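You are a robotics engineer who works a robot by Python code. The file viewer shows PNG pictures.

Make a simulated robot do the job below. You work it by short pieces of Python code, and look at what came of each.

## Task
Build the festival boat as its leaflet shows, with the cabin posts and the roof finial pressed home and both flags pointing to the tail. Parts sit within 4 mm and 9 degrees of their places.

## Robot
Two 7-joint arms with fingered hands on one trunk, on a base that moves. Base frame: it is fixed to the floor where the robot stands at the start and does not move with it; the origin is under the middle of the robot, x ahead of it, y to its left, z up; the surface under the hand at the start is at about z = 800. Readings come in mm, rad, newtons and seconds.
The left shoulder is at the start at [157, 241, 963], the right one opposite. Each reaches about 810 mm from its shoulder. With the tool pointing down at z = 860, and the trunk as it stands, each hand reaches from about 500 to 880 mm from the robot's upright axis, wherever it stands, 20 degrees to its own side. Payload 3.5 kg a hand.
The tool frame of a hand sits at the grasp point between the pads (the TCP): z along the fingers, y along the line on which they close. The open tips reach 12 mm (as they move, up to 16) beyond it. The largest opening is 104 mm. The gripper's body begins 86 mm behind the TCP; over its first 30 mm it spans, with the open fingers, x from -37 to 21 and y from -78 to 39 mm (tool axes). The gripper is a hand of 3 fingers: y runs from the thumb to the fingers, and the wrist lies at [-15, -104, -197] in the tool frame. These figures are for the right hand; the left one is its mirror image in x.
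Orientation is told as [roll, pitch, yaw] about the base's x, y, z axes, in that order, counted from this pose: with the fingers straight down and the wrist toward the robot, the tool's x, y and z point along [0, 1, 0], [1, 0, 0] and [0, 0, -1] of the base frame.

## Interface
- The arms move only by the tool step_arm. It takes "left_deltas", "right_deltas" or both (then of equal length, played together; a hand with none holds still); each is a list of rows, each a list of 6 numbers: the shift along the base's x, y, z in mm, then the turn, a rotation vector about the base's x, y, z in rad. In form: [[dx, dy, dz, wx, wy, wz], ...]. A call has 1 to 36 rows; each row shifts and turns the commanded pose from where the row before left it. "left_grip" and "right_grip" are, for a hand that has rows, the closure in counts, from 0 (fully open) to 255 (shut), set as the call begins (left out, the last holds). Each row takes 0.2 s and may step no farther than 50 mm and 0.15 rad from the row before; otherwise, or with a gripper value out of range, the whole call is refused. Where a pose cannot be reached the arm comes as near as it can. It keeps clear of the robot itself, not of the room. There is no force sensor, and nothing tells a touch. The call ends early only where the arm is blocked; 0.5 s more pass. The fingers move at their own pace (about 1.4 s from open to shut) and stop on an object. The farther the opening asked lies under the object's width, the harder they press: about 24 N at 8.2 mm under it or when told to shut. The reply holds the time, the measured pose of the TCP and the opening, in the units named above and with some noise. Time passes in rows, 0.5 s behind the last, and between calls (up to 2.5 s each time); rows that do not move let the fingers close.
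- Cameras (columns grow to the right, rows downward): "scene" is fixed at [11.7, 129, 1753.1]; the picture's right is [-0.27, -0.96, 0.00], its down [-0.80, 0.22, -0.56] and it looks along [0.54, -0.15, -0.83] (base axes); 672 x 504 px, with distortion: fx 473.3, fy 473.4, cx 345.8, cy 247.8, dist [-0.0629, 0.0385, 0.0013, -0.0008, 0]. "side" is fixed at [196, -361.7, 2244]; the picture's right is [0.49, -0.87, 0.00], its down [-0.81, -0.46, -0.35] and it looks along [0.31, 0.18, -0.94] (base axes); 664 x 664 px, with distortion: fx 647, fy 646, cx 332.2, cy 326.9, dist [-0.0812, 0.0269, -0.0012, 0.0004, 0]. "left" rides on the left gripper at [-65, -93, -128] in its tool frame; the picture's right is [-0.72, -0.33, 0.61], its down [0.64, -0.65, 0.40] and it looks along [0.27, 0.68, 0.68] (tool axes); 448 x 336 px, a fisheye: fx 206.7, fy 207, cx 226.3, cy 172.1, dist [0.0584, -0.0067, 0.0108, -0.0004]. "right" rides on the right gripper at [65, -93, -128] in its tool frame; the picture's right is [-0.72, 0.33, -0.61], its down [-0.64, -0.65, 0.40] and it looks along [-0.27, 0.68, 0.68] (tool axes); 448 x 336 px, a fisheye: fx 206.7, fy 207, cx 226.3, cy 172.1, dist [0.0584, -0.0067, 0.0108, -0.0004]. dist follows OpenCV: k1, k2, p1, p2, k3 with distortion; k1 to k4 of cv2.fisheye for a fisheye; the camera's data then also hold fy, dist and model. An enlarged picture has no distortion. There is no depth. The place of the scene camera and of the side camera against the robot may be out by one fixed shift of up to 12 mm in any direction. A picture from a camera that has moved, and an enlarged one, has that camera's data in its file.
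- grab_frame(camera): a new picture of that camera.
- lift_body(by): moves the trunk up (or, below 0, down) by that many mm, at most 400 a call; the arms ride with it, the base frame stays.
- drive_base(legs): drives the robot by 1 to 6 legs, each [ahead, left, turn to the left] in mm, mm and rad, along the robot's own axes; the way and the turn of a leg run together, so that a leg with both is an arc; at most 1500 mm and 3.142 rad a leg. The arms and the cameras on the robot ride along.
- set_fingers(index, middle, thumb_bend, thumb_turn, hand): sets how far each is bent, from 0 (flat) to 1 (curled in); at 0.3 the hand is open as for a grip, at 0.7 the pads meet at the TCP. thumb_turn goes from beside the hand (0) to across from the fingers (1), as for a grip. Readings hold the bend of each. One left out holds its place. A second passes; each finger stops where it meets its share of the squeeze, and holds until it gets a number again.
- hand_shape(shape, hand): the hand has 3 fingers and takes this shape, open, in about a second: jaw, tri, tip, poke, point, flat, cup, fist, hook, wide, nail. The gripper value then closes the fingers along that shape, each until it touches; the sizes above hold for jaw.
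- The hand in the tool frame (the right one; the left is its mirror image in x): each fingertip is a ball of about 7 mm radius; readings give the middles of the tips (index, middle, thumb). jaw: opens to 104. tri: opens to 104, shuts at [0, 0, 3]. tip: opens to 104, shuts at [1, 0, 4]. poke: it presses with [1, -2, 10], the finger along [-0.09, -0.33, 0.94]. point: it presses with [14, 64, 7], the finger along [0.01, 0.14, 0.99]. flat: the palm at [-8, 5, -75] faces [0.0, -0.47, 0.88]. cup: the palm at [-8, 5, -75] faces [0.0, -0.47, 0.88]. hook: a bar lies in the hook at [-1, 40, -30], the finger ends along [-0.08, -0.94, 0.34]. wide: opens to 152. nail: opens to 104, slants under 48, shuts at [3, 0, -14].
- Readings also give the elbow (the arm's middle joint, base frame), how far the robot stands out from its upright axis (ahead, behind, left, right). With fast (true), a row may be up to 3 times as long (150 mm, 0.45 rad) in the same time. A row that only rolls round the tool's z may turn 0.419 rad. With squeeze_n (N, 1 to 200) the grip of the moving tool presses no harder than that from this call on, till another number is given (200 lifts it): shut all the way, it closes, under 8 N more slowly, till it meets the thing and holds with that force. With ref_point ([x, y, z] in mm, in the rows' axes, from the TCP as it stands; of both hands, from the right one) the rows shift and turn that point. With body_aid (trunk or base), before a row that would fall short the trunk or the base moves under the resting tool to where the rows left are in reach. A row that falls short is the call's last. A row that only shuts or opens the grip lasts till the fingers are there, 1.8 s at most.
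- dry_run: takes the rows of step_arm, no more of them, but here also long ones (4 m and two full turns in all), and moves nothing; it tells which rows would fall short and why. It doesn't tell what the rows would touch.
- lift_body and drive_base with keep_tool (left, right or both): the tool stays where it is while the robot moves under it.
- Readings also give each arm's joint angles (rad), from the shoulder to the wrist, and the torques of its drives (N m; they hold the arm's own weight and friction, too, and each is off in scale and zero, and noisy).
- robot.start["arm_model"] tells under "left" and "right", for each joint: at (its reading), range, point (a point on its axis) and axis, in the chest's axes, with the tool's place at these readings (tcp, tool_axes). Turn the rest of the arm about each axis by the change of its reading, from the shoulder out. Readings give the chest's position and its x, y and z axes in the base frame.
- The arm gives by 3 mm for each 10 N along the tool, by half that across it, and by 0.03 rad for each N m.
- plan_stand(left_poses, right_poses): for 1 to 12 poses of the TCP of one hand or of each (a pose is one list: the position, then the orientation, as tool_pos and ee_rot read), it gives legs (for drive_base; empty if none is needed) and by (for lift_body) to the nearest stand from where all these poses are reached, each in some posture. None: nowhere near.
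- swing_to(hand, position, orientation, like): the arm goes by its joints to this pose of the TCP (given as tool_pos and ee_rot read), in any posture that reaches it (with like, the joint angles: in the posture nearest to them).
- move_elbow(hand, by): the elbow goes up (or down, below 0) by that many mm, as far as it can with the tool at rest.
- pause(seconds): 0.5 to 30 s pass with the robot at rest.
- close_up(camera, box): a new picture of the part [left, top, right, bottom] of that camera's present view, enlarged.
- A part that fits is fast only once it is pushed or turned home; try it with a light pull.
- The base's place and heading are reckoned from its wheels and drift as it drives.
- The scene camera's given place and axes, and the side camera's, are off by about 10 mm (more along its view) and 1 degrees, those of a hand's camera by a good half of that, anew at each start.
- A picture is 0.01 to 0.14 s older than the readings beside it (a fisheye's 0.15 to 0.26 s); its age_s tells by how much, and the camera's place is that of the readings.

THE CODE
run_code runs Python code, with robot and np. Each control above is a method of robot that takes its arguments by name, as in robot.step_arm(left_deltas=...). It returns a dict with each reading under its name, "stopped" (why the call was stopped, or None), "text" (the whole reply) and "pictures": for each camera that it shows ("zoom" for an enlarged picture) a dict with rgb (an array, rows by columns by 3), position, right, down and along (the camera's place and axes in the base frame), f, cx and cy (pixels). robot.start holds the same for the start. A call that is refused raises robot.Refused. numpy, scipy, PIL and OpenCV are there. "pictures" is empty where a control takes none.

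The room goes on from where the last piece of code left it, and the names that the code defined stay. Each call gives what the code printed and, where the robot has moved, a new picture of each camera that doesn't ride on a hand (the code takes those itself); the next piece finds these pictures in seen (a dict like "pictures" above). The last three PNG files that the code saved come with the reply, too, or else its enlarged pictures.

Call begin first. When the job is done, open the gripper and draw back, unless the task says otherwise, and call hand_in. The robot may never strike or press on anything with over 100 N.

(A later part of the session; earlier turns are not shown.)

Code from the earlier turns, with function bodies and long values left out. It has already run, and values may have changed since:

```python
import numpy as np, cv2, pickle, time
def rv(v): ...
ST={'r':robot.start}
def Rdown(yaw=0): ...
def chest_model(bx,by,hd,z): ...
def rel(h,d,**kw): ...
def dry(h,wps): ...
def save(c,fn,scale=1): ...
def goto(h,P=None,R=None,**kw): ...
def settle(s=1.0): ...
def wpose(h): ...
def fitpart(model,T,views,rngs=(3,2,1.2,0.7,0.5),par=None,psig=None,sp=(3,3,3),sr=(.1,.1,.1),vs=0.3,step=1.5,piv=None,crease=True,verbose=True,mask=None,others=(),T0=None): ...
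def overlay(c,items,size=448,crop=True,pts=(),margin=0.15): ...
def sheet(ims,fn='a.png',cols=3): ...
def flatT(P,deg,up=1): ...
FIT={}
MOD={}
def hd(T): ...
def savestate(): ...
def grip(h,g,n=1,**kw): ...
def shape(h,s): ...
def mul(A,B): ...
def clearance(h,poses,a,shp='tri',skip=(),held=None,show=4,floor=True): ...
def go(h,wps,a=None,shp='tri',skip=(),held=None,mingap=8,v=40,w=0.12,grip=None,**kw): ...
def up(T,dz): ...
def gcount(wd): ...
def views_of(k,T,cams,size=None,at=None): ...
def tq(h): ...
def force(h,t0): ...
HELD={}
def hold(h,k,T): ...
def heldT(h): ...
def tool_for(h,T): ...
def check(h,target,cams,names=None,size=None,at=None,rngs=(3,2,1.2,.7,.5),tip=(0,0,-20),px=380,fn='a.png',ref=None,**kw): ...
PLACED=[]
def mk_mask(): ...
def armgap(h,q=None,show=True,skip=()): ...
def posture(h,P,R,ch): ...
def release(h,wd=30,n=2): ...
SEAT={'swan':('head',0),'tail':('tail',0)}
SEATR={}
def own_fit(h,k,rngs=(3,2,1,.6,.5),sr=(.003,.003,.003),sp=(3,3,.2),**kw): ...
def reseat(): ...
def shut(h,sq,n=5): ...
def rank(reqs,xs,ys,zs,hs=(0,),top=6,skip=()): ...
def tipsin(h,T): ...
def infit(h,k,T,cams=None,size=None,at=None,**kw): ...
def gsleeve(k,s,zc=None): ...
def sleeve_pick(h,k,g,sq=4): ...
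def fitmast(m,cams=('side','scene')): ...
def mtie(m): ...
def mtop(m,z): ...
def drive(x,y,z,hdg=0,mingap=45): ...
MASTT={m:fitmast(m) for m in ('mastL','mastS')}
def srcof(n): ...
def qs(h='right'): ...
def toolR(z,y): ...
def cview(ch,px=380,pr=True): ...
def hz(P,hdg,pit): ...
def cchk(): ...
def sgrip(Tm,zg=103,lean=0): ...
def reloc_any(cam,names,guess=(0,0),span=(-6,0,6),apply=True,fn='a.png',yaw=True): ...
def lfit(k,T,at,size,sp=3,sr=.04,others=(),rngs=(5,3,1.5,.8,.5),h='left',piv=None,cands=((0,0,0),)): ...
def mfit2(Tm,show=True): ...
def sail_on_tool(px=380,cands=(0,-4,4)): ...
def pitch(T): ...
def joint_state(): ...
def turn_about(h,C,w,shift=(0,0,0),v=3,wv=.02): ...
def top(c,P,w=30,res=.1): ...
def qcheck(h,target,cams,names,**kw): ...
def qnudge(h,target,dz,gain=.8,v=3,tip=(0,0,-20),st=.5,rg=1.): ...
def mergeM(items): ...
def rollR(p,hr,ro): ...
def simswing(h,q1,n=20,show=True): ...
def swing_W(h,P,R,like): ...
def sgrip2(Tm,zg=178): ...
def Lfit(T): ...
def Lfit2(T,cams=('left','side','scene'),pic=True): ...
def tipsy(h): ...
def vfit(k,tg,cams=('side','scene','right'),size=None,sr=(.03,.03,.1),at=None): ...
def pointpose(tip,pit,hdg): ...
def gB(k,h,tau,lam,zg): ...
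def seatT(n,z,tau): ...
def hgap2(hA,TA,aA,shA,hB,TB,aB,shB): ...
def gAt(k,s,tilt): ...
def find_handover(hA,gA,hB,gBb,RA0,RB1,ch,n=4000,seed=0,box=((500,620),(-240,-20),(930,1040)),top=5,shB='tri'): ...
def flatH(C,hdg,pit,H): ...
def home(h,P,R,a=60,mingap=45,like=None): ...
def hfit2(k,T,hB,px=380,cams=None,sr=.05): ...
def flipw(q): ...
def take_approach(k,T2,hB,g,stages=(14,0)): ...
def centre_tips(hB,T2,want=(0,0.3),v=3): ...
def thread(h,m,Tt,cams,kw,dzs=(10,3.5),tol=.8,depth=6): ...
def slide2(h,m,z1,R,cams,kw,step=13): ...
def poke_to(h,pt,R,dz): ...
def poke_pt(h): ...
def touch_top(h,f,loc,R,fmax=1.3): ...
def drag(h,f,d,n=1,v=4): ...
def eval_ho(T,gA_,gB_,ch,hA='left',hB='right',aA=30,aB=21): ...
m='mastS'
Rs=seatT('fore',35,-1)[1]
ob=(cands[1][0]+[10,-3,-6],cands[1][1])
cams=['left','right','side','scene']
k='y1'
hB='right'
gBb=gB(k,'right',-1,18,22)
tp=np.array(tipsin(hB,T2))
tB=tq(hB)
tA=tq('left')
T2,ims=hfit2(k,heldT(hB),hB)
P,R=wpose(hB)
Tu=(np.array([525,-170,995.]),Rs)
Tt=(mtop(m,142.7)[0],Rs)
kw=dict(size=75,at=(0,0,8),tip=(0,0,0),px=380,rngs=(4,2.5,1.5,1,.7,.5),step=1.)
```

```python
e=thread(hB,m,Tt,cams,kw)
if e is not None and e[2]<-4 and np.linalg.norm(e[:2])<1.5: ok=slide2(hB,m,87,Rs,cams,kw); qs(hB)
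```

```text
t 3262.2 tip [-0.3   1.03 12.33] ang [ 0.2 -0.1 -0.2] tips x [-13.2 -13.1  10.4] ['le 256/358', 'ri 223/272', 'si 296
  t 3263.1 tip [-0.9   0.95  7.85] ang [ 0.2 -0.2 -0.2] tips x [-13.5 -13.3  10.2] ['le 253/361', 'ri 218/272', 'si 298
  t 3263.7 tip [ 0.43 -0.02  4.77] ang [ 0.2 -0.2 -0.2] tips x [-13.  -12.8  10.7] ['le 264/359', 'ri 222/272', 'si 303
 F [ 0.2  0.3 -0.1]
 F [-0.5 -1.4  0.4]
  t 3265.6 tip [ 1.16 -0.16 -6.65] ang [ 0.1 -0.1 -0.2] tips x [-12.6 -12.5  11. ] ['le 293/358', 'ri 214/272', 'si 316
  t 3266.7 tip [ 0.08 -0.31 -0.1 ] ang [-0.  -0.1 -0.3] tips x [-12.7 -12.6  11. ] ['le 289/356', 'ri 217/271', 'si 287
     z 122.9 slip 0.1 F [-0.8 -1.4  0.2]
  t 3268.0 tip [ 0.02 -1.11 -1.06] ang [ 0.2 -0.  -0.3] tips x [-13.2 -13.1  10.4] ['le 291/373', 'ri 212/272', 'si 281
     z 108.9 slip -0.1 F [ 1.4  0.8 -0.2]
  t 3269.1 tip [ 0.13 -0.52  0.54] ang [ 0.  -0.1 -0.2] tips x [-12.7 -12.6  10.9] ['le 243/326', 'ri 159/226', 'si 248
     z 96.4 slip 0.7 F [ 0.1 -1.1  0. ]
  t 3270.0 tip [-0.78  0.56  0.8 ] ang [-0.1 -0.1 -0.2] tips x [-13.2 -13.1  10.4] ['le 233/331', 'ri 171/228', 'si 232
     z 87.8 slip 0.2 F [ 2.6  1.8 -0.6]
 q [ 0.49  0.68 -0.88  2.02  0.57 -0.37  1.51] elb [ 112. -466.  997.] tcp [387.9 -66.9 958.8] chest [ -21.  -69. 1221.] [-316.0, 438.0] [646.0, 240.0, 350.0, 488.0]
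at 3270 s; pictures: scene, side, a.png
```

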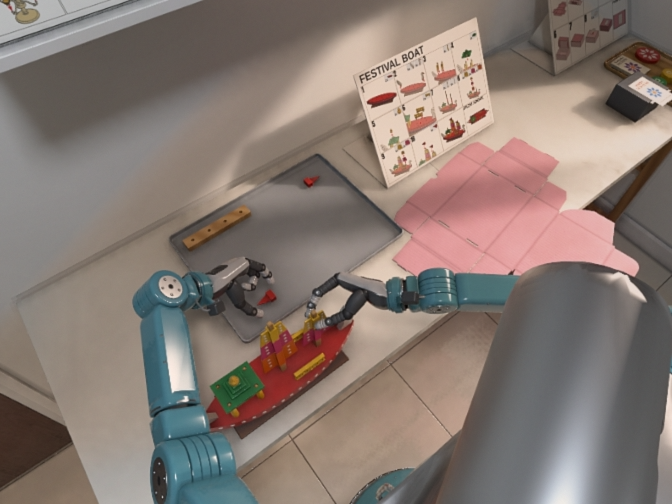

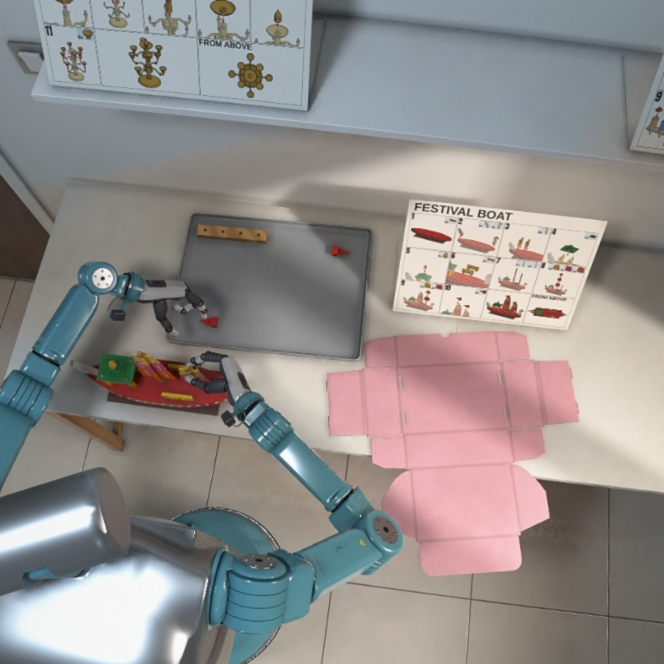

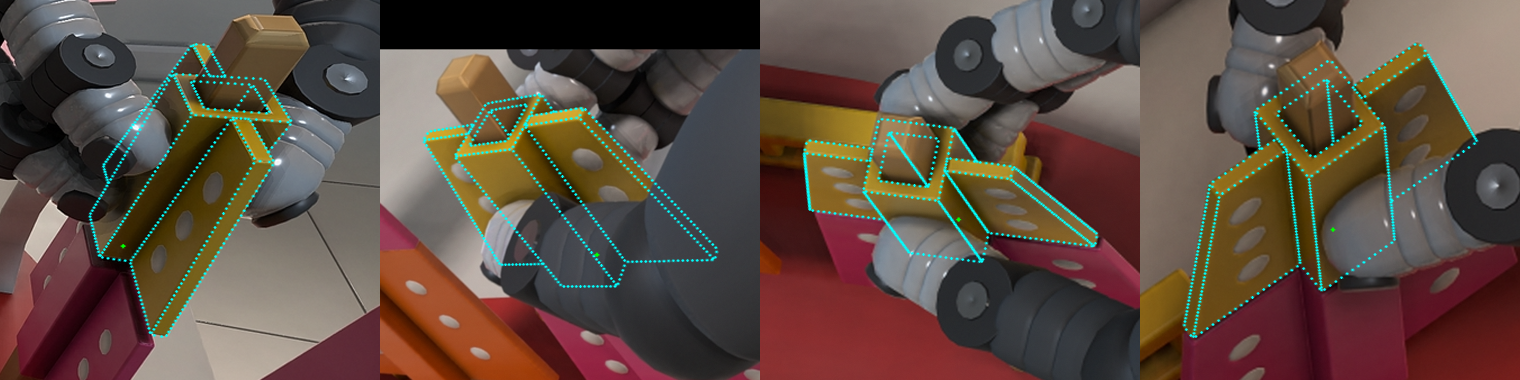

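```python
release(hB,32,n=5); settle(.8)
P,R=wpose(hB); goto(hB,P-R[:,2]*60+[0,0,8],R,v=12); settle(.6)
PLACED.append(k); SEAT[k]=('fore',85.); SEATR[k]=rv([0,0,np.pi]); reseat()
ims=vfit(k,FIT[k],cams=('side','scene','right','left'))+vfit('pink1',FIT['pink1'],cams=('side','scene','right','left')); sheet(ims,'a.png',cols=4); savestate()
```

```text
y1      off [-0.7  0.1  0.2] deg [ 0.   0.  -0.8] [226, 201, 147, 174] [277, 278, 188, 259]
  pink1   off [-0.4  0.2  0.2] deg [ 0.1  0.2 -0.5] [158, 224, 111, 163] [221, 248, 151, 265]
at 3275 s; pictures: scene, side, a.png
```

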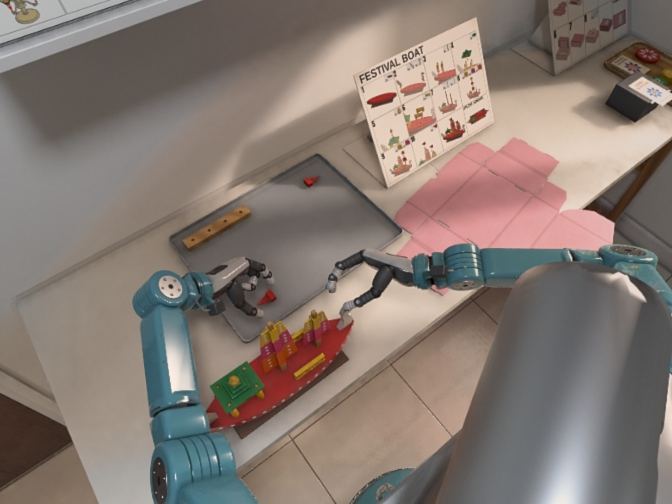

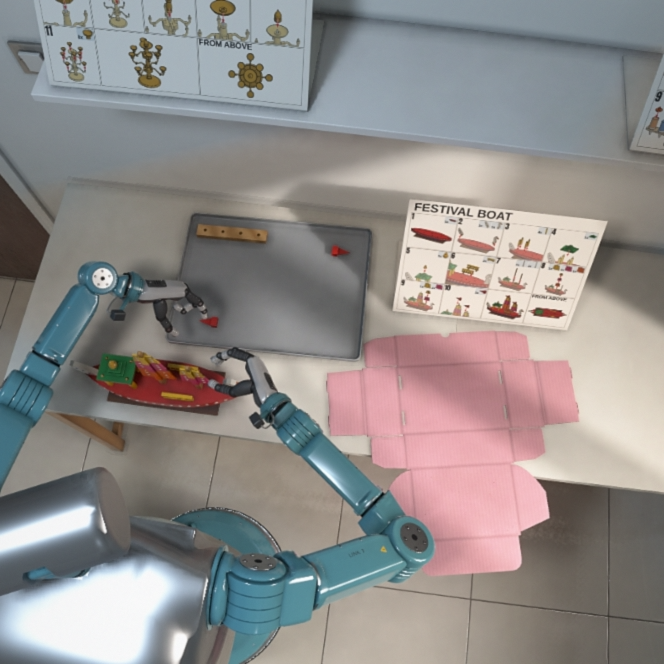

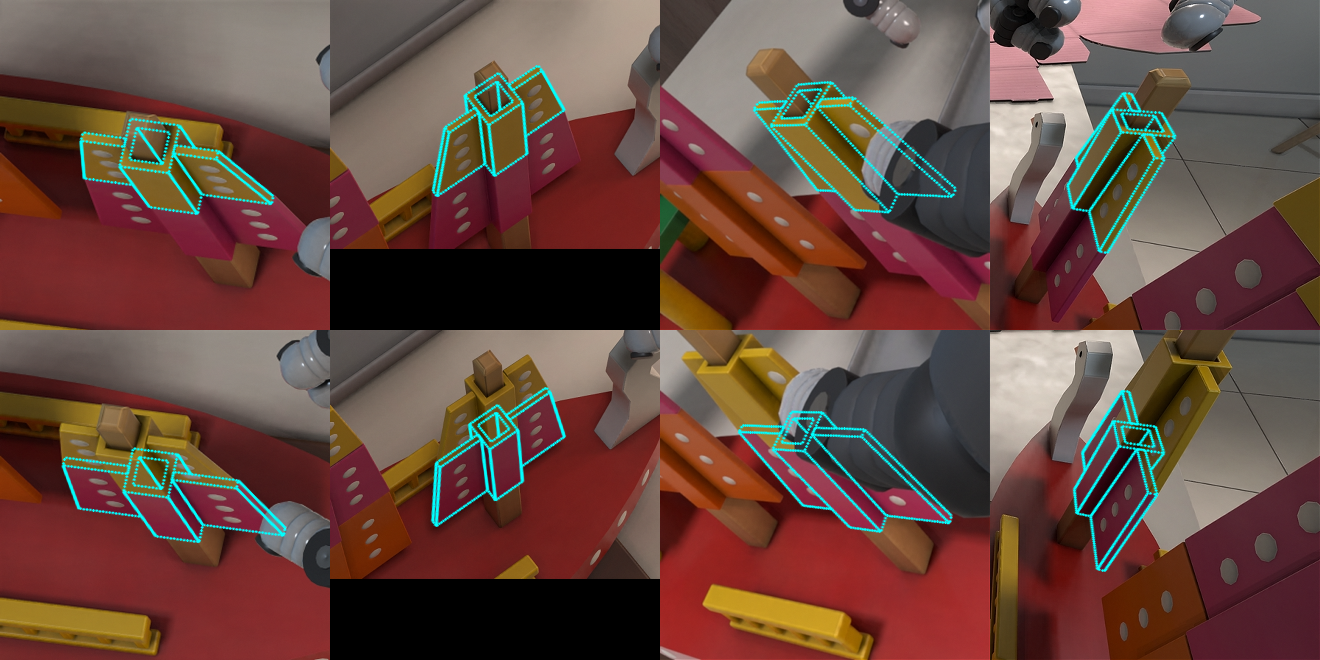

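```python
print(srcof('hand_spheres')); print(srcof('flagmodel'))
V=MOD['flag1']['V']; print(V.min(0),V.max(0))
def gF(tau,lam,zg,yg=0,dz=3.8):
    l=np.radians(lam); z=np.array([0,np.cos(l),-np.sin(l)]); R=toolR(z,[tau,0,0]); return np.array([0,yg,zg])-dz*z,R
f='flag1'
for hA,hB_ in (('left','right'),('right','left')):
  for s in (1,-1):
    for tau in (1,-1):
      for shB in ('tip','tri'):
        best=[]
        for tilt in (-25,-15,0,15,25):
          for lam in ((0,10,20,30) if hB_=='right' else (180,170,160,150)):
            for zg in (10,11.5,13):
              best.append((hgap2(hA,gAt(f,s,tilt),17,'tip',hB_,gF(tau,lam,zg),18,shB),tilt,lam,zg))
        best.sort(key=lambda t:-t[0][0]); print(hA,'s',s,'tau',tau,shB,best[0],best[4])
```

```text
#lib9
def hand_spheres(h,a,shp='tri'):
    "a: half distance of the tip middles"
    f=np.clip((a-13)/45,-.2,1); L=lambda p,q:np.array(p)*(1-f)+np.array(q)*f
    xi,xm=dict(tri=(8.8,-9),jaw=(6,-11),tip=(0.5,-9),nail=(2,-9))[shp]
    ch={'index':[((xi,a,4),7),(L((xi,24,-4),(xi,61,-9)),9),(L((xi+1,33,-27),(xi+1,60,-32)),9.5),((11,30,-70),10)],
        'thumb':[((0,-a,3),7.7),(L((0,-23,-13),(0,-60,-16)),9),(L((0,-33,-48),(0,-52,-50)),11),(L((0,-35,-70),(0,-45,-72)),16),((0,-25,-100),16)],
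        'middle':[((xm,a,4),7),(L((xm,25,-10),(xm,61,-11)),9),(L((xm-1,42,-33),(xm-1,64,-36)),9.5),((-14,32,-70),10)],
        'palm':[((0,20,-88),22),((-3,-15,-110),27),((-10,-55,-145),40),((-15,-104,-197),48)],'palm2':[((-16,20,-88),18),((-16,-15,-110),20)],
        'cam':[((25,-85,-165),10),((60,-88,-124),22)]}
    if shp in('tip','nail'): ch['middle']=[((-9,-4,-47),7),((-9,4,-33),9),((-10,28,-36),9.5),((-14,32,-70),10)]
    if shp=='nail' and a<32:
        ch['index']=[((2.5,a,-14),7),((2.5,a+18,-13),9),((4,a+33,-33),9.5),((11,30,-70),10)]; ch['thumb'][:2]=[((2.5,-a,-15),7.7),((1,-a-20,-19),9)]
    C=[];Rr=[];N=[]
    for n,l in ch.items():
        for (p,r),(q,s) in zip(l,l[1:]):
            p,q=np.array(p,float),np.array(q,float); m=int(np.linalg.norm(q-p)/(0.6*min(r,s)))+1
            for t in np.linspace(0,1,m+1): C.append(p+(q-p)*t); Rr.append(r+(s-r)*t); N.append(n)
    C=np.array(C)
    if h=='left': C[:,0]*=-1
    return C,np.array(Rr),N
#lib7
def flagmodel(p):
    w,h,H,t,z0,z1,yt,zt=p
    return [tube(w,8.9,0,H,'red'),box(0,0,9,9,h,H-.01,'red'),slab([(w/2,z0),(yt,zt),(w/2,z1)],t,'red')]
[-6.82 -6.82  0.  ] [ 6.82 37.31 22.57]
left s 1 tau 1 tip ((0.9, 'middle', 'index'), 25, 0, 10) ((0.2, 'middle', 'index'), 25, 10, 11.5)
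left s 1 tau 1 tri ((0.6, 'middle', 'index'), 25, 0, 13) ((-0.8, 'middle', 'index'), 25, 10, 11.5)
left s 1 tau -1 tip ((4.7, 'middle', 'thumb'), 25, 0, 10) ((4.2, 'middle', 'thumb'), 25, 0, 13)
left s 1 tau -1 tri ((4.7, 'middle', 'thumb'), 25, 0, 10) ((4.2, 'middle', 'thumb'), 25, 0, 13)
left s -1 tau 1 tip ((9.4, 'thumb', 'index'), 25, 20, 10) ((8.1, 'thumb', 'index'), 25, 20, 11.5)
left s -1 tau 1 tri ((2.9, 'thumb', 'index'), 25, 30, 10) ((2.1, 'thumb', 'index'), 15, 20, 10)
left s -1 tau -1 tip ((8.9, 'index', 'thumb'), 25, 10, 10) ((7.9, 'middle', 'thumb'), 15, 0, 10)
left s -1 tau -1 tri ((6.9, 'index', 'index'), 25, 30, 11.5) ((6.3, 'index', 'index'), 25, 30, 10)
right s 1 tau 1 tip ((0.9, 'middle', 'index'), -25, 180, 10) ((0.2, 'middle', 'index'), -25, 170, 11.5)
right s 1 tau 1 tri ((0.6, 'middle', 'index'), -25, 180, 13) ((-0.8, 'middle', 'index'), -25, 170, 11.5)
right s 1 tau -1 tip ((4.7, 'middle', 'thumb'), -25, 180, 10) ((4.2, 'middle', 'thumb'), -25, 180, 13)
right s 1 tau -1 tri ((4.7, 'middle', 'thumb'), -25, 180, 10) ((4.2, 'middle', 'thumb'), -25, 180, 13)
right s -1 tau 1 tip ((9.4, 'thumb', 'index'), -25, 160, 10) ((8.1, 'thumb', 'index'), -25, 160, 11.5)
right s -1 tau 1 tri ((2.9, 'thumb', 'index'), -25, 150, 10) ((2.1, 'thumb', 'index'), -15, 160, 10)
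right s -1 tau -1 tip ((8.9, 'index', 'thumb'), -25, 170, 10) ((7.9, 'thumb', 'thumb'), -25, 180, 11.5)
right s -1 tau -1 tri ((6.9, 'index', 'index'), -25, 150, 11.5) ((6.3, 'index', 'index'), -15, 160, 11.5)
at 3275 s; pictures: none, as the robot has not moved
```

```python
for tau in (1,-1):
  for lam in (10,25):
    g=gF(tau,lam,11)
    for n,z in (('main',185),('fore',125)):
        X=mul(seatT(n,z,1),g); X2=up(X,45); print('tau',tau,'lam',lam,n,end=' '); clearance('right',[X],16,'tip',skip=('mastL' if n=='main' else 'mastS',),show=3)
        o=rank([('right',*X),('right',*X2)],(-190,-120,-62),(-150,-70,20),(1150,1222,1300),top=2)
        p=posture('right',*X,chest_model(-62,-70,0,1222))
        if p is not None: print('     here',p[0].round(1),round(p[1],2))
```

```text
tau 1 lam 10 main  gaps: y2 6.9 (thumb @0), mastS 38.1 (palm2 @0), pink2 41.0 (middle @0)
  stand (-62, 20, 1300, 0) margin 0.57 armgap 127 y1
  stand (-62, -70, 1300, 0) margin 0.65 armgap 127 y1
     here [ 0.5  0.4 -0.8  2.   0.5 -0.6  1.5] 0.48
tau 1 lam 10 fore  gaps: y1 6.3 (thumb @0), pink1 41.0 (middle @0), swan 47.3 (palm2 @0)
  stand (-62, 20, 1300, 0) margin 0.74 armgap 131 swan
  stand (-62, -70, 1300, 0) margin 0.74 armgap 131 swan
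     here [ 0.4  0.6 -0.8  2.   1.  -0.3  1.2] 0.54
tau 1 lam 25 main  gaps: y2 7.0 (thumb @0), pink2 44.6 (thumb @0), mastS 61.6 (palm2 @0)
  stand (-62, -70, 1300, 0) margin 0.57 armgap 149 mastS
  stand (-62, -150, 1300, 0) margin 0.52 armgap 149 mastS
     here [ 0.7  0.4 -0.9  2.1  0.5 -0.9  1.6] 0.41
tau 1 lam 25 fore  gaps: y1 6.5 (thumb @0), pink1 44.5 (thumb @0), pink2 49.4 (index @0)
  stand (-62, 20, 1300, 0) margin 0.6 armgap 156 swan
  stand (-62, -70, 1300, 0) margin 0.61 armgap 156 swan
     here [ 0.4  0.5 -0.7  2.1  0.7 -0.7  1.3] 0.42
tau -1 lam 10 main  gaps: y2 6.9 (thumb @0), pink2 44.4 (thumb @0), mastS 48.9 (palm @0)
  stand (-62, 20, 1150, 0) margin 0.54 armgap 137 mastS
  stand (-62, -70, 1222, 0) margin 0.53 armgap 139 mastS
     here [ 1.3  0.2 -1.3  1.  -0.5  1.5  0.1] 0.53
tau -1 lam 10 fore  gaps: y1 6.5 (index @0), pink1 44.3 (index @0), pink2 49.7 (index @0)
  stand (-62, -70, 1150, 0) margin 0.52 armgap 144 swan
  stand (-62, -150, 1150, 0) margin 0.62 armgap 145 swan
     here [ 1.3  0.4 -1.4  1.  -0.5  1.6 -0.1] 0.4
tau -1 lam 25 main  gaps: y2 7.0 (thumb @0), pink2 44.5 (index @0), mastS 69.8 (index @0)
  stand (-62, 20, 1150, 0) margin 0.51 armgap 158 mastS
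  stand (-62, -70, 1222, 0) margin 0.54 armgap 161 mastS
     here [ 1.4  0.2 -1.4  1.1 -0.6  1.5  0.3] 0.54
tau -1 lam 25 fore  gaps: y1 6.5 (index @0), pink1 44.3 (index @0), pink2 49.8 (index @0)
  stand (-62, -70, 1150, 0) margin 0.53 armgap 168 swan
  stand (-62, -150, 1222, 0) margin 0.51 armgap 169 swan
     here [ 1.4  0.4 -1.5  1.1 -0.6  1.5  0.1] 0.48
at 3275 s; pictures: none, as the robot has not moved
```

```python
gAf=gAt('flag1',-1,18)
for P_,dg in (((660,-30),183),((690,-20),183),((690,-110),135),((680,-130),125),((700,-110),150)):
    Tf=flatT([*P_,811.3],dg); A2=mul(Tf,gAf); print(P_,dg,end=' '); clearance('left',[A2],28,'tip',skip=('flag1','flag2'),show=3); o=rank([('left',*A2),('left',*up(A2,60))],(48,),(80,140),(1170,1222),hs=(-.5,),top=2)
g2=gsleeve('flag2',1); pk=(FIT['flag1'][0]+[-11,0,12],Rdown(90)); pk2=(np.array([660,-25,823.]),Rdown(70))
for dg in (120,130):
    Tf=flatT([680,-125,811.3],dg); print('right',dg)
    o=rank([('right',*mul(FIT['flag2'],g2)),('right',*mul(Tf,g2)),('right',*pk),('right',*pk2)],(48,),(-120,-60,0,50),(1075,1110,1150),hs=(-.15,0,.15),top=3)
```

```text
(660, -30) 183  gaps: floor 0.2 (index @0), rim 63.9 (middle @0), rack 79.6 (index @0)
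  stand (48, 140, 1170, -0.5) margin 0.56 armgap 72 tail
  stand (48, 140, 1222, -0.5) margin 0.67 armgap 68 tail
(690, -20) 183  gaps: floor 0.2 (index @0), rack 50.3 (index @0), rim 56.6 (middle @0)
  stand (48, 140, 1222, -0.5) margin 0.74 armgap 83 tail
  stand (48, 140, 1170, -0.5) margin 0.61 armgap 88 tail
(690, -110) 135  gaps: floor 0.2 (index @0), rack 59.5 (index @0), rim inf (index @0)
  stand (48, 140, 1170, -0.5) margin 0.56 armgap 103 tail
  stand (48, 80, 1170, -0.5) margin 0.81 armgap 98 tail
(680, -130) 125  gaps: floor 0.2 (index @0), rack 70.3 (middle @0), rim inf (index @0)
  stand (48, 80, 1170, -0.5) margin 0.65 armgap 93 tail
  stand (48, 140, 1170, -0.5) margin 0.32 armgap 107 roof
(700, -110) 150  gaps: floor 0.2 (index @0), rack 47.0 (index @0), rim 105.5 (index @0)
  stand (48, 140, 1170, -0.5) margin 0.67 armgap 103 tail
  stand (48, 80, 1222, -0.5) margin 0.61 armgap 111 tail
right 120
  stand (48, 0, 1075, 0.15) margin 0.5 armgap 99 leaflet
  stand (48, -60, 1075, 0.15) margin 0.49 armgap 97 leaflet
  stand (48, 50, 1075, 0.15) margin 0.44 armgap 94 swan
right 130
  stand (48, 0, 1075, 0.15) margin 0.36 armgap 99 leaflet
  stand (48, 50, 1075, 0.15) margin 0.34 armgap 94 swan
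  stand (48, -60, 1075, 0.15) margin 0.32 armgap 97 leaflet
at 3275 s; pictures: none, as the robot has not moved
```

```python
go('left',[([560,20,960],Rdown(-45)),([560,160,1080],Rdown(-25))],shp='tip',mingap=35,v=35); settle(.5); qs('left')
P,R=wpose('right'); h='right'
wp=[(P+[40,-40,30],R),([540,-230,1080],Rdown(45))]; print(dry(h,wp)[:100])
go(h,wp,mingap=15,v=35); settle(.5); qs(h); shape(h,'tip'); grip(h,gcount(40),n=4)
drive(48,0,1080,8); qs(h); qs('left')
```

```text
gaps: y2 52.2 (cam @0), mastL 52.9 (cam @2), rail1 63.8 (thumb @0)
 q [ 1.31  0.55 -0.68  1.37  1.   -1.48  0.06] elb [ 249.  334. 1142.] tcp [ 563.6  161.4 1078.2] chest [ -21.  -69. 1221.] [-316.0, 438.0] [679.0, 240.0, 459.0, 540.0]
every row is in reach
right fingertips at the last pose, as now bent (base frame): [[578.0, 67.0, 10
 gaps: y1 37.4 (thumb @0), mastS 46.8 (index @0), swan 49.5 (middle @0)
 q [ 1.76  0.7  -1.48  1.42  1.63 -1.07 -0.05] elb [ 253. -463. 1238.] tcp [ 539.9 -229.4 1080.2] chest [ -21.  -68. 1220.] [-316.0, 438.0] [679.0, 240.0, 459.0, 481.0]
 drive gaps [(111, 'y2'), (113, 'rim')]
 drive gaps [(88, 'tail'), (114, 'rim')]
 base [48.49  4.46  0.15] chest z 1082.0
 q [ 1.48  0.7  -0.87  1.68  1.3  -1.42  0.05] elb [ 449. -339. 1013.] tcp [667.  -73.6 940.5] chest [ 137.   19. 1082.] [-175.0, 579.0] [679.0, 240.0, 465.0, 495.0]
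 q [ 1.3   0.56 -0.5   1.64  0.93 -1.64  0.13] elb [337. 456. 966.] tcp [637.7 318.1 939.7] chest [ 137.   19. 1082.] [-175.0, 579.0] [679.0, 240.0, 465.0, 495.0]
at 3291 s; pictures: scene, side
```

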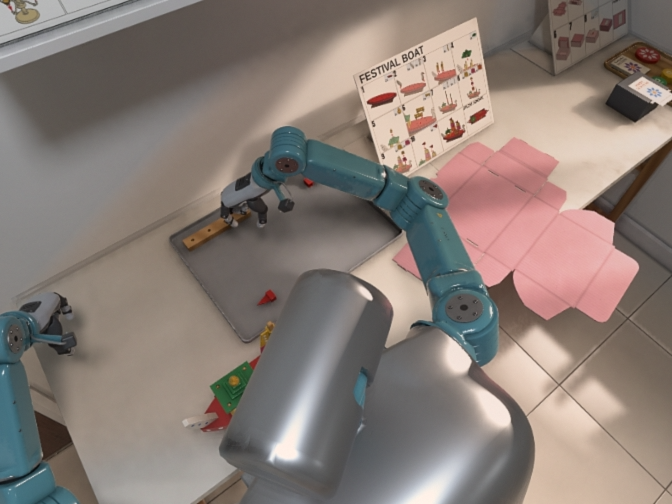

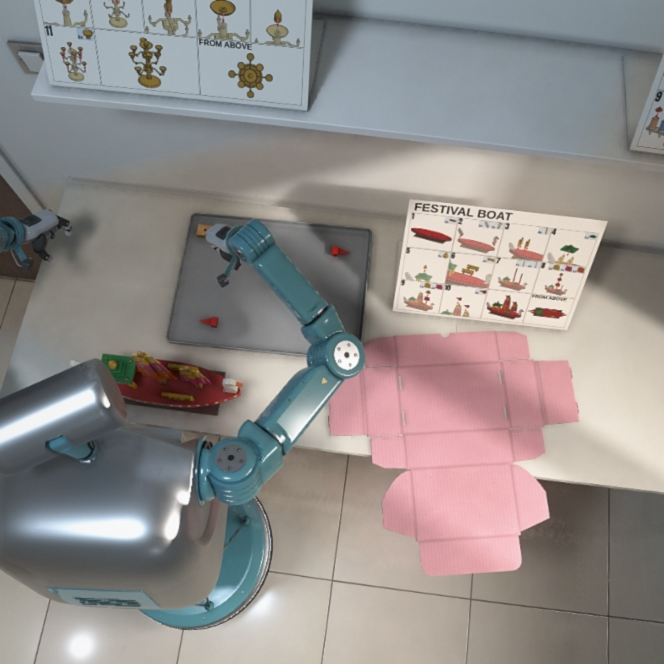

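```python
reloc_any(h,['flag1','roof','tail','y2'],(0,0),span=(-6,0,6))
shape(h,'poke'); settle(1.); f='flag1'; pt=FIT[f][0]+FIT[f][1]@[6.8,0,11]
A=poke_to(h,pt,Rdown(85),14); go(h,[up(A,40),A],a=8,shp='tip',mingap=10,v=30); settle(.7); qs(h); armgap(h)
T0=own_fit(h,f,size=80); print(T0[0]-FIT[f][0], poke_pt(h)-(T0[0]+T0[1]@[6.8,0,11]))
def drag2(h,f,dest,step=16,loc=(6.8,0,11),Fw=1.8):
    for i in range(14):
        d=np.r_[np.array(dest)-FIT[f][0][:2],0]; L=np.linalg.norm(d)
        if L<4: return True
        d=d*min(1,step/L); off=FIT[f][1].T@(poke_pt(h)-FIT[f][0])-np.array(loc,float)
        if np.linalg.norm(off[1:])>4.5: print(' slipped',off); return False
        dz=float(np.clip(-.3-off[0]*.6,-.8,.4))
        p0=poke_pt(h); rel(h,[d[0],d[1],dz],v=4); settle(.5); dp=poke_pt(h)-p0; best=None
        for s in (1,.5,0):
            Tg=(FIT[f][0]+s*dp*[1,1,0],FIT[f][1]); vs=views_of(f,Tg,[h],80)
            T,i_=fitpart(MOD[f],Tg,vs,rngs=(4,2.5,1.2,.6),sp=(4,4,.2),sr=(.003,.003,.2),mask=mk_mask(),verbose=False,vs=.01)
            if best is None or i_['inl'][0]>best[1]: best=(T,i_['inl'][0],i_['nvis'][0],vs)
            if i_['inl'][0]>.4*i_['nvis'][0]: break
        T=best[0]; FIT[f]=T; F=force(h,ST['t0']); print('  at',T[0].round(1),'hd %.0f'%hd(T),best[1:3],'F',F.round(1),'tip',(T[1].T@(poke_pt(h)-T[0])).round(1))
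        if F[2]>6: return False
```

```text
flag1 [1.4 2.5 0. ] q 0.77 n 70
 yaw 0.00 deg, shift [-1.4 -2.5] res [0.]
 gaps: flag1 12.5 (index @8), floor 26.2 (index @8), rim 55.4 (thumb @8)
 q [ 1.19  0.77 -0.88  1.92  1.46 -1.3  -0.39] elb [ 414. -364.  953.] tcp [558.5 -53.  839.4] chest [ 136.   17. 1082.] [-175.0, 579.0] [679.0, 240.0, 465.0, 511.0]
 arm right floor 95, rim 116, swan 122
[ 0.19  0.65 -0.02] [ 1.52 -1.46 11.82]
at 3297 s; pictures: scene, side, a.png
```

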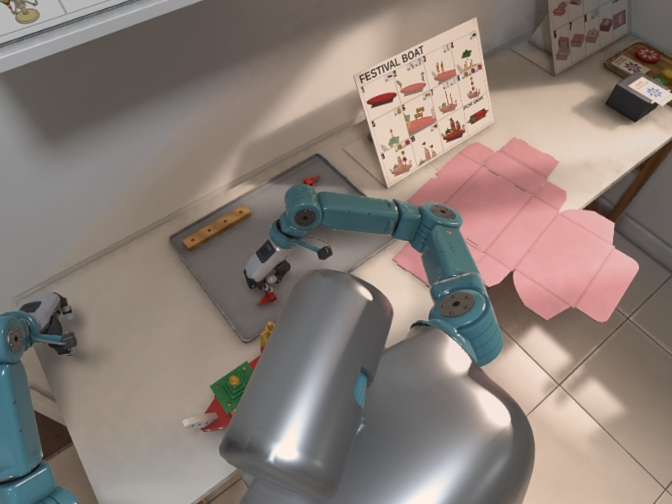

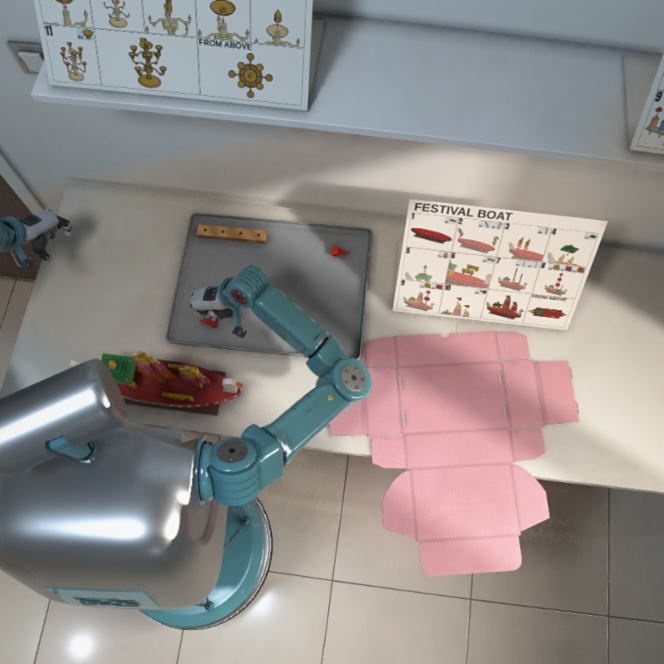

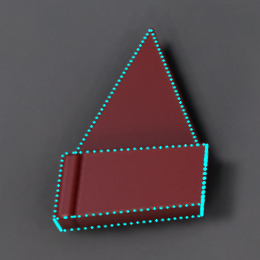

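```python
if touch_top(h,f,(6.8,0,11),None,fmax=1.6): print(drag2(h,f,(680,-25)))
v=views_of(f,FIT[f],[h],90)[0]; save(overlay(v,[(MOD[f],FIT[f])],480,pts=[poke_pt(h)],crop=False),'a.png')
```

```text
over [ 0.05 -0.04  2.42] [1.6, 0.1, 2.5]
 lower 2.0:[0.0, 0.1, -0.2] 3.0:[0.1, -0.1, -0.4] 4.0:[-0.5, -0.8, 1.4] 5.0:[-0.7, -0.5, 3.6]
 moved [-1.7  -0.06 -2.05] cmd 5.0 F [0.45 0.01 3.15]
 at [-1.72 -0.89  0.47] [1.6, -0.7, 2.4]
  at [579.5 -44.3 811.3] hd -174 (62, 138) F [-0.9  0.   6.4] tip [ 6.8  1.3 11.2]
False
at 3305 s; pictures: scene, side, a.png
```

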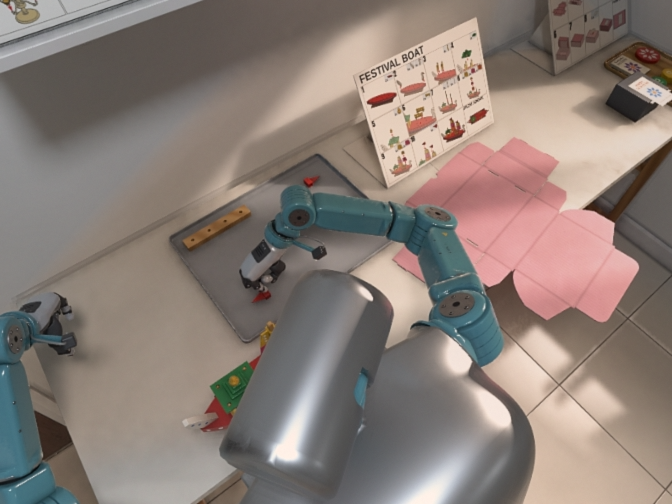

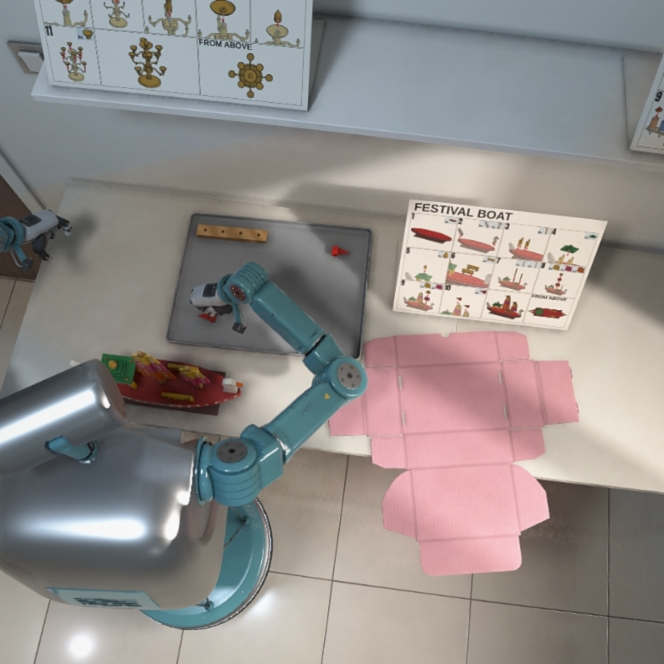

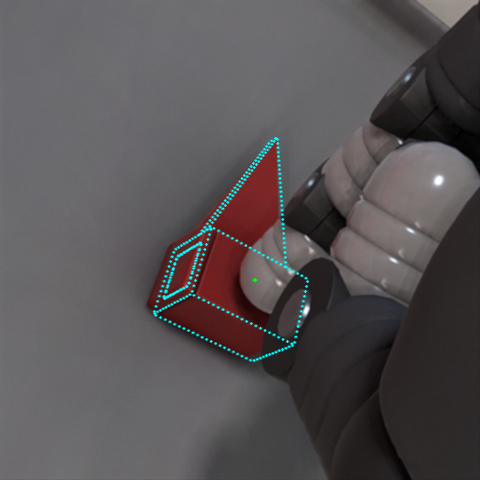

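```python
def drag2(h,f,dest,step=16,loc=(6.8,0,11),Fw=2.6):
    F=force(h,ST['t0'])
    for i in range(14):
        d=np.r_[np.array(dest)-FIT[f][0][:2],0]; L=np.linalg.norm(d)
        if L<4: return True
        d=d*min(1,step/L); off=FIT[f][1].T@(poke_pt(h)-FIT[f][0])-np.array(loc,float)
        if np.linalg.norm(off[1:])>4.5: print(' slipped',off); return False
        dz=float(np.clip((F[2]-Fw)*.25,-.7,1.))
        p0=poke_pt(h); rel(h,[d[0],d[1],dz],v=4); settle(.5); dp=poke_pt(h)-p0; best=None
        for s in (1.12,.9,.5,0):
            Tg=(FIT[f][0]+s*dp*[1,1,0],FIT[f][1]); vs=views_of(f,Tg,[h],80) if best is None else best[3]
            T,i_=fitpart(MOD[f],Tg,vs,rngs=(4,2.5,1.2,.6),sp=(4,4,.2),sr=(.003,.003,.2),mask=mk_mask(),verbose=False,vs=.01)
            if best is None or i_['inl'][0]>best[1]: best=(T,i_['inl'][0],i_['nvis'][0],vs)
        T=best[0]; FIT[f]=T; F=force(h,ST['t0']); print('  at',T[0].round(1),'hd %.0f'%hd(T),best[1:3],'F',F.round(1),'tip',(T[1].T@(poke_pt(h)-T[0])).round(1))
        if F[2]>8: return False
print(drag2(h,f,(680,-25)))
rel(h,[0,0,35],v=10); settle(.6)
T0=own_fit(h,f,sr=(.003,.003,.1),size=80); FIT[f]=flatT([*T0[0][:2],811.3],hd(T0)); print(FIT[f][0],hd(FIT[f]))
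v=views_of(f,FIT[f],[h],90)[0]; save(overlay(v,[(MOD[f],FIT[f])],480,crop=False),'a.png')
```

```text
at [594.  -47.1 811.3] hd -176 (73, 146) F [-0.8 -0.3  2.8] tip [7.  0.3 8.2]
  at [608.9 -44.1 811.3] hd -175 (77, 149) F [0.4 0.3 0.2] tip [8.2 1.8 8. ]
  at [625.4 -37.  811.3] hd -175 (71, 145) F [ 0.1 -0.1  1.5] tip [6.7 1.1 8.2]
  at [637.8 -38.4 811.2] hd -175 (82, 155) F [ 0.3  0.8 -0.5] tip [7.1 0.8 8.5]
  at [652.6 -32.7 811.2] hd -174 (87, 159) F [-0.1 -0.3  1.3] tip [6.8 2.3 7. ]
 slipped [ 0.04  2.32 -3.98]
False
[653.12 -31.25 811.3 ] -173.4412100249844
at 3316 s; pictures: scene, side, a.png
```

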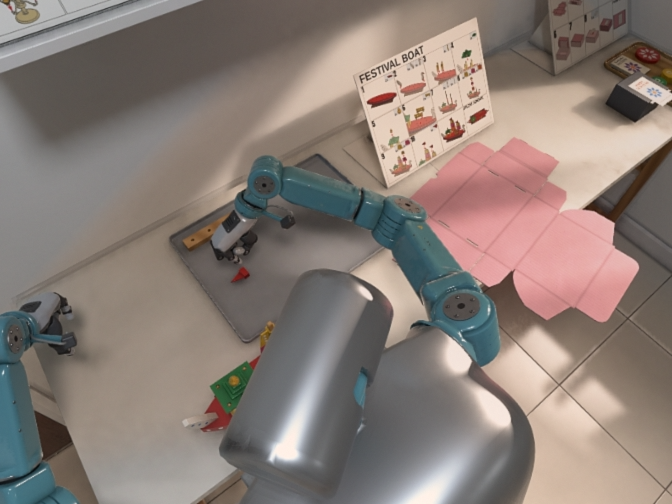

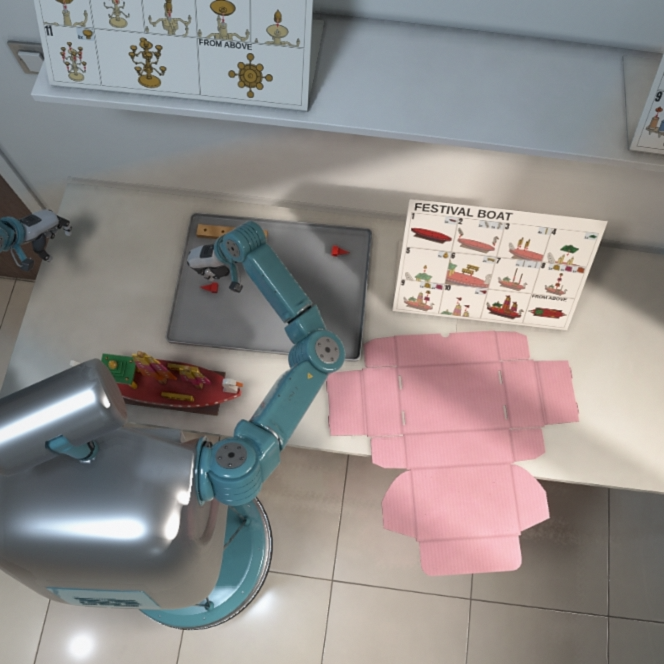

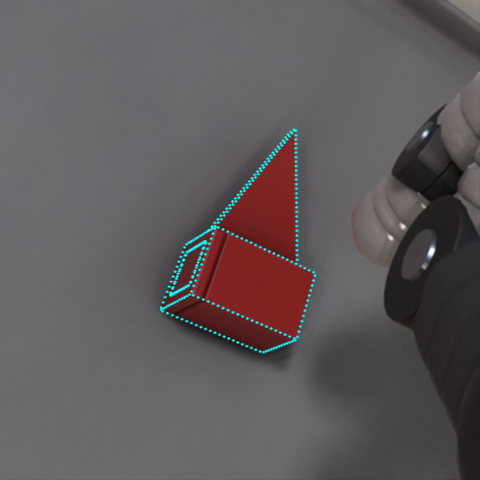

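```python
pt=FIT[f][0]+FIT[f][1]@[6.8,0,13]; A=poke_to(h,pt,Rdown(85),12); goto(h,*A,v=12); settle(.6)
if touch_top(h,f,(6.8,0,13),None,fmax=1.3): print(drag2(h,f,(682,-25),loc=(6.8,0,11)))
rel(h,[0,0,35],v=10); settle(.6)
T0=own_fit(h,f,sr=(.003,.003,.1),size=80); FIT[f]=flatT([*T0[0][:2],811.3],hd(T0)); print(FIT[f][0],hd(FIT[f]))
k='flag2'; g2=gsleeve(k,1); A=mul(FIT[k],g2)
go(h,[([700,-150,890],Rdown(50))],a=8,shp='tip',mingap=20); shape(h,'tip'); grip(h,gcount(40),n=5)
go(h,[up(A,50)],shp='tip',mingap=20); settle(.8); qs(h); armgap(h)
T0=own_fit(h,k,sr=(.003,.003,.1),size=80,rngs=(5,3,2,1,.6,.5)); print(T0[0]-FIT[k][0],hd(T0),ST['r']['right_gripper_width']); FIT[k]=flatT([*T0[0][:2],811.3],hd(T0))
clearance(h,[mul(FIT[k],g2)],28,'tip',skip=(k,))
v=views_of(k,FIT[k],[h],90)[0]; save(overlay(v,[(MOD[k],FIT[k])],480,crop=False),'a.png')
```

```text
over [-0.41 -0.33  3.72] [3.2, -0.6, 2.5]
 lower 2.0:[-0.2, -0.5, 0.7] 3.0:[-0.4, -0.4, 0.9] 4.0:[0.0, 0.1, -0.1] 5.0:[0.2, 0.2, 1.6]
 moved [-0.14 -0.02 -2.67] cmd 5.0 F [-0.3  -0.09  2.35]
 at [0.8  1.24 0.33] [2.0, 1.1, 3.2]
  at [669.2 -26.2 811.3] hd -174 (54, 116) F [-0.3 -0.   3.5] tip [ 6.5 -0.4 13.6]
  at [682.  -23.1 811.3] hd -174 (55, 114) F [0.1 0.2 0.5] tip [ 8.  -0.8 13.7]
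True
[681.85 -24.08 811.3 ] -173.22715963941883
 gaps: flag1 34.9 (index @0), floor 48.6 (index @0), rim 74.7 (index @0)
 gaps: flag2 39.2 (index @8), floor 50.2 (index @8), rim 52.9 (index @8)
 q [ 1.39  0.86 -0.84  1.24  0.96 -1.21  0.36] elb [ 424. -381. 1004.] tcp [ 788.5 -303.6  868.3] chest [ 134.   17. 1083.] [-175.0, 579.0] [740.0, 240.0, 465.0, 528.0]
 arm right leaflet 105, floor 145, rim 156
[ 1.33 -0.19  0.  ] 2.350601639132599 40.5
 gaps: floor 0.0 (index @0), rim 19.9 (index @0), wall 55.8 (index @0)
at 3336 s; pictures: scene, side, a.png
```

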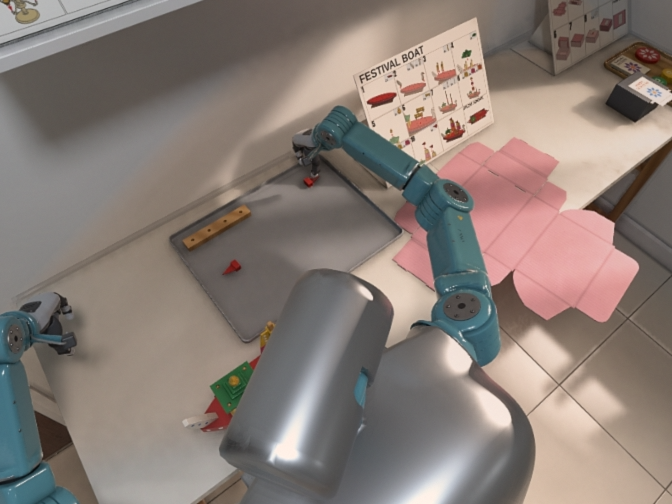

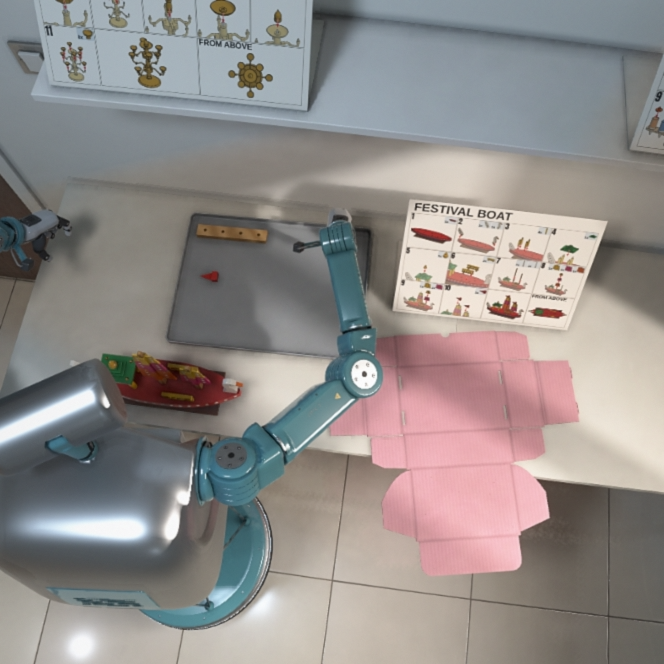

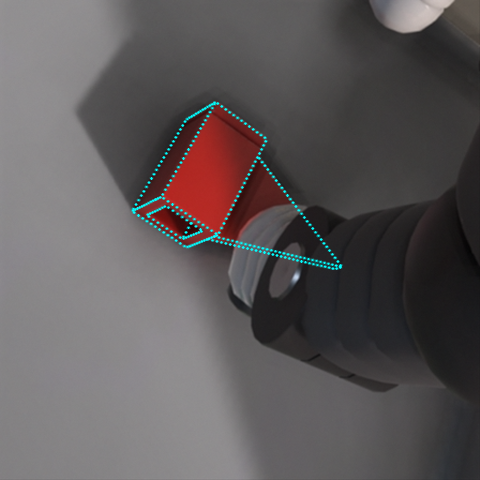

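```python
T=sleeve_pick(h,k,g2,sq=4)
```

```text
centre [1.48 0.54 1.47] tool axes [ 0.47  1.5  -1.48]
  centre [ 0.49 -0.41 -0.76] tool axes [-0.43  0.48  0.76]
  centre [ 0.44 -1.94 -3.98] tool axes [-1.93  0.37  3.99]
  centre [ 0.64 -1.04 -1.29] tool axes [-1.06  0.6   1.3 ]
  centre [-0.12  0.21 -0.37] tool axes [ 0.22 -0.11  0.37]
 F [-0.06 -0.27  0.13] [array([ 0.89,  0.07, 38.9 ]), array([  3.54,   0.7 , -16.29])]
 closed [[0.9, 15.1, 3.0], [-7.5, -2.2, -55.2], [0.4, -18.3, 1.9]] 16.6 [ 0.03 -0.03  0.1 ]
 part moved [-1.41 -0.18 -0.03]
 lifted [[0.9, 15.1, 3.0], [-7.5, -2.2, -55.2], [0.2, -17.9, 3.2]]
 P [ 776.45 -302.    821.7 ] x [ 0.09 -0.01  1.  ] tips in part [ 2.75  0.07 28.64] [-0.4   0.37 -4.22] ['61/68'] 16.5
 P [ 776.44 -300.68  822.  ] x [ 0.11 -0.02  0.99] tips in part [ 2.98 -0.2  28.55] [-0.92  1.   -4.  ] ['67/74'] 16.1
at 3351 s; pictures: scene, side, a.png
```

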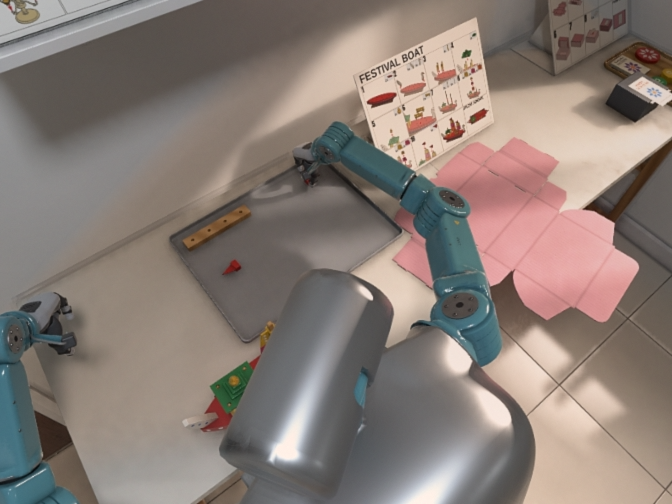

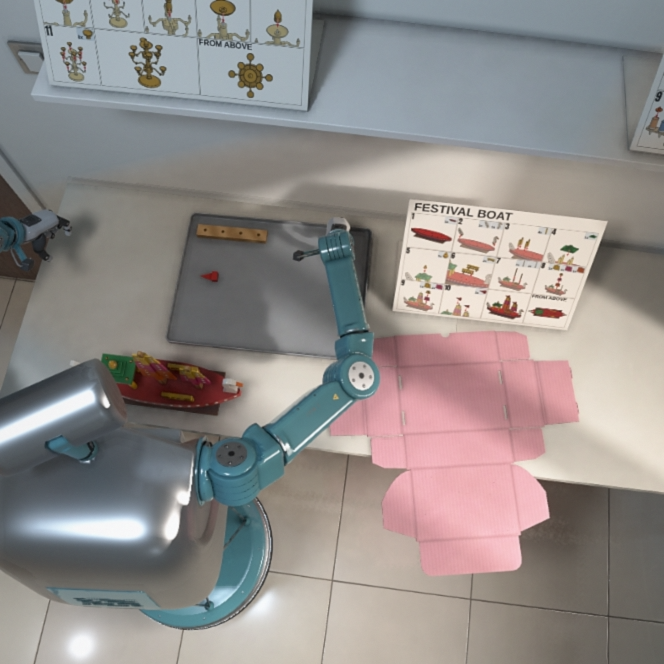

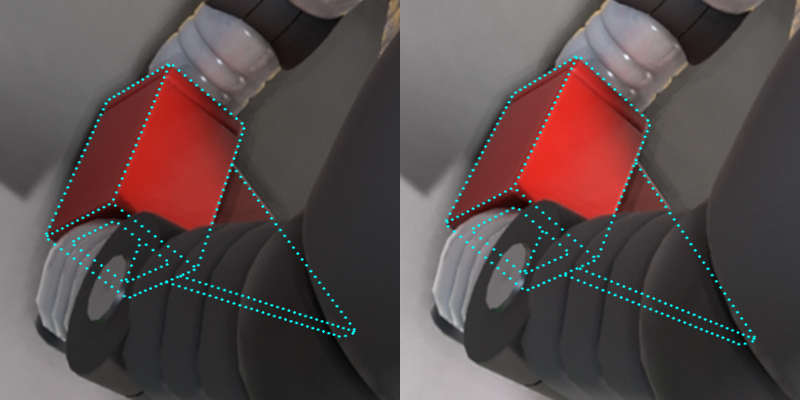

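```python
rel(h,[0,0,10],v=8)
Tl=flatT([692,-115,811.5],122)
w1=up(tool_for(h,flatT([720,-230,811.5],50)),20); w2=up(tool_for(h,Tl),20)
go(h,[w1,w2],a=17,shp='tip',held=HELD[h],mingap=8,v=22,w=.08); settle(.6); qs(h); armgap(h)
T,im=infit(h,k,heldT(h)); hold(h,k,T); FIT[k]=T; save(im,'a.png')
```

```text
gaps: floor 17.7 (part @0), rim 34.0 (index @0), flag1 45.9 (index @19)
 q [ 1.59  0.3  -0.9   0.47  1.67 -1.84 -1.83] elb [ 486. -223. 1025.] tcp [ 685.8 -103.8  835.6] chest [ 135.   15. 1080.] [-175.0, 579.0] [727.0, 240.0, 465.0, 382.0]
 arm right wall 89, swan 91, y1 111
 P [ 692.82 -114.64  831.06] x [0.   0.01 1.  ] tips in part [ 3.33 -0.3  28.22] [-0.01 -0.99 -4.82] ['65/70'] 18.1
at 3358 s; pictures: scene, side, a.png
```

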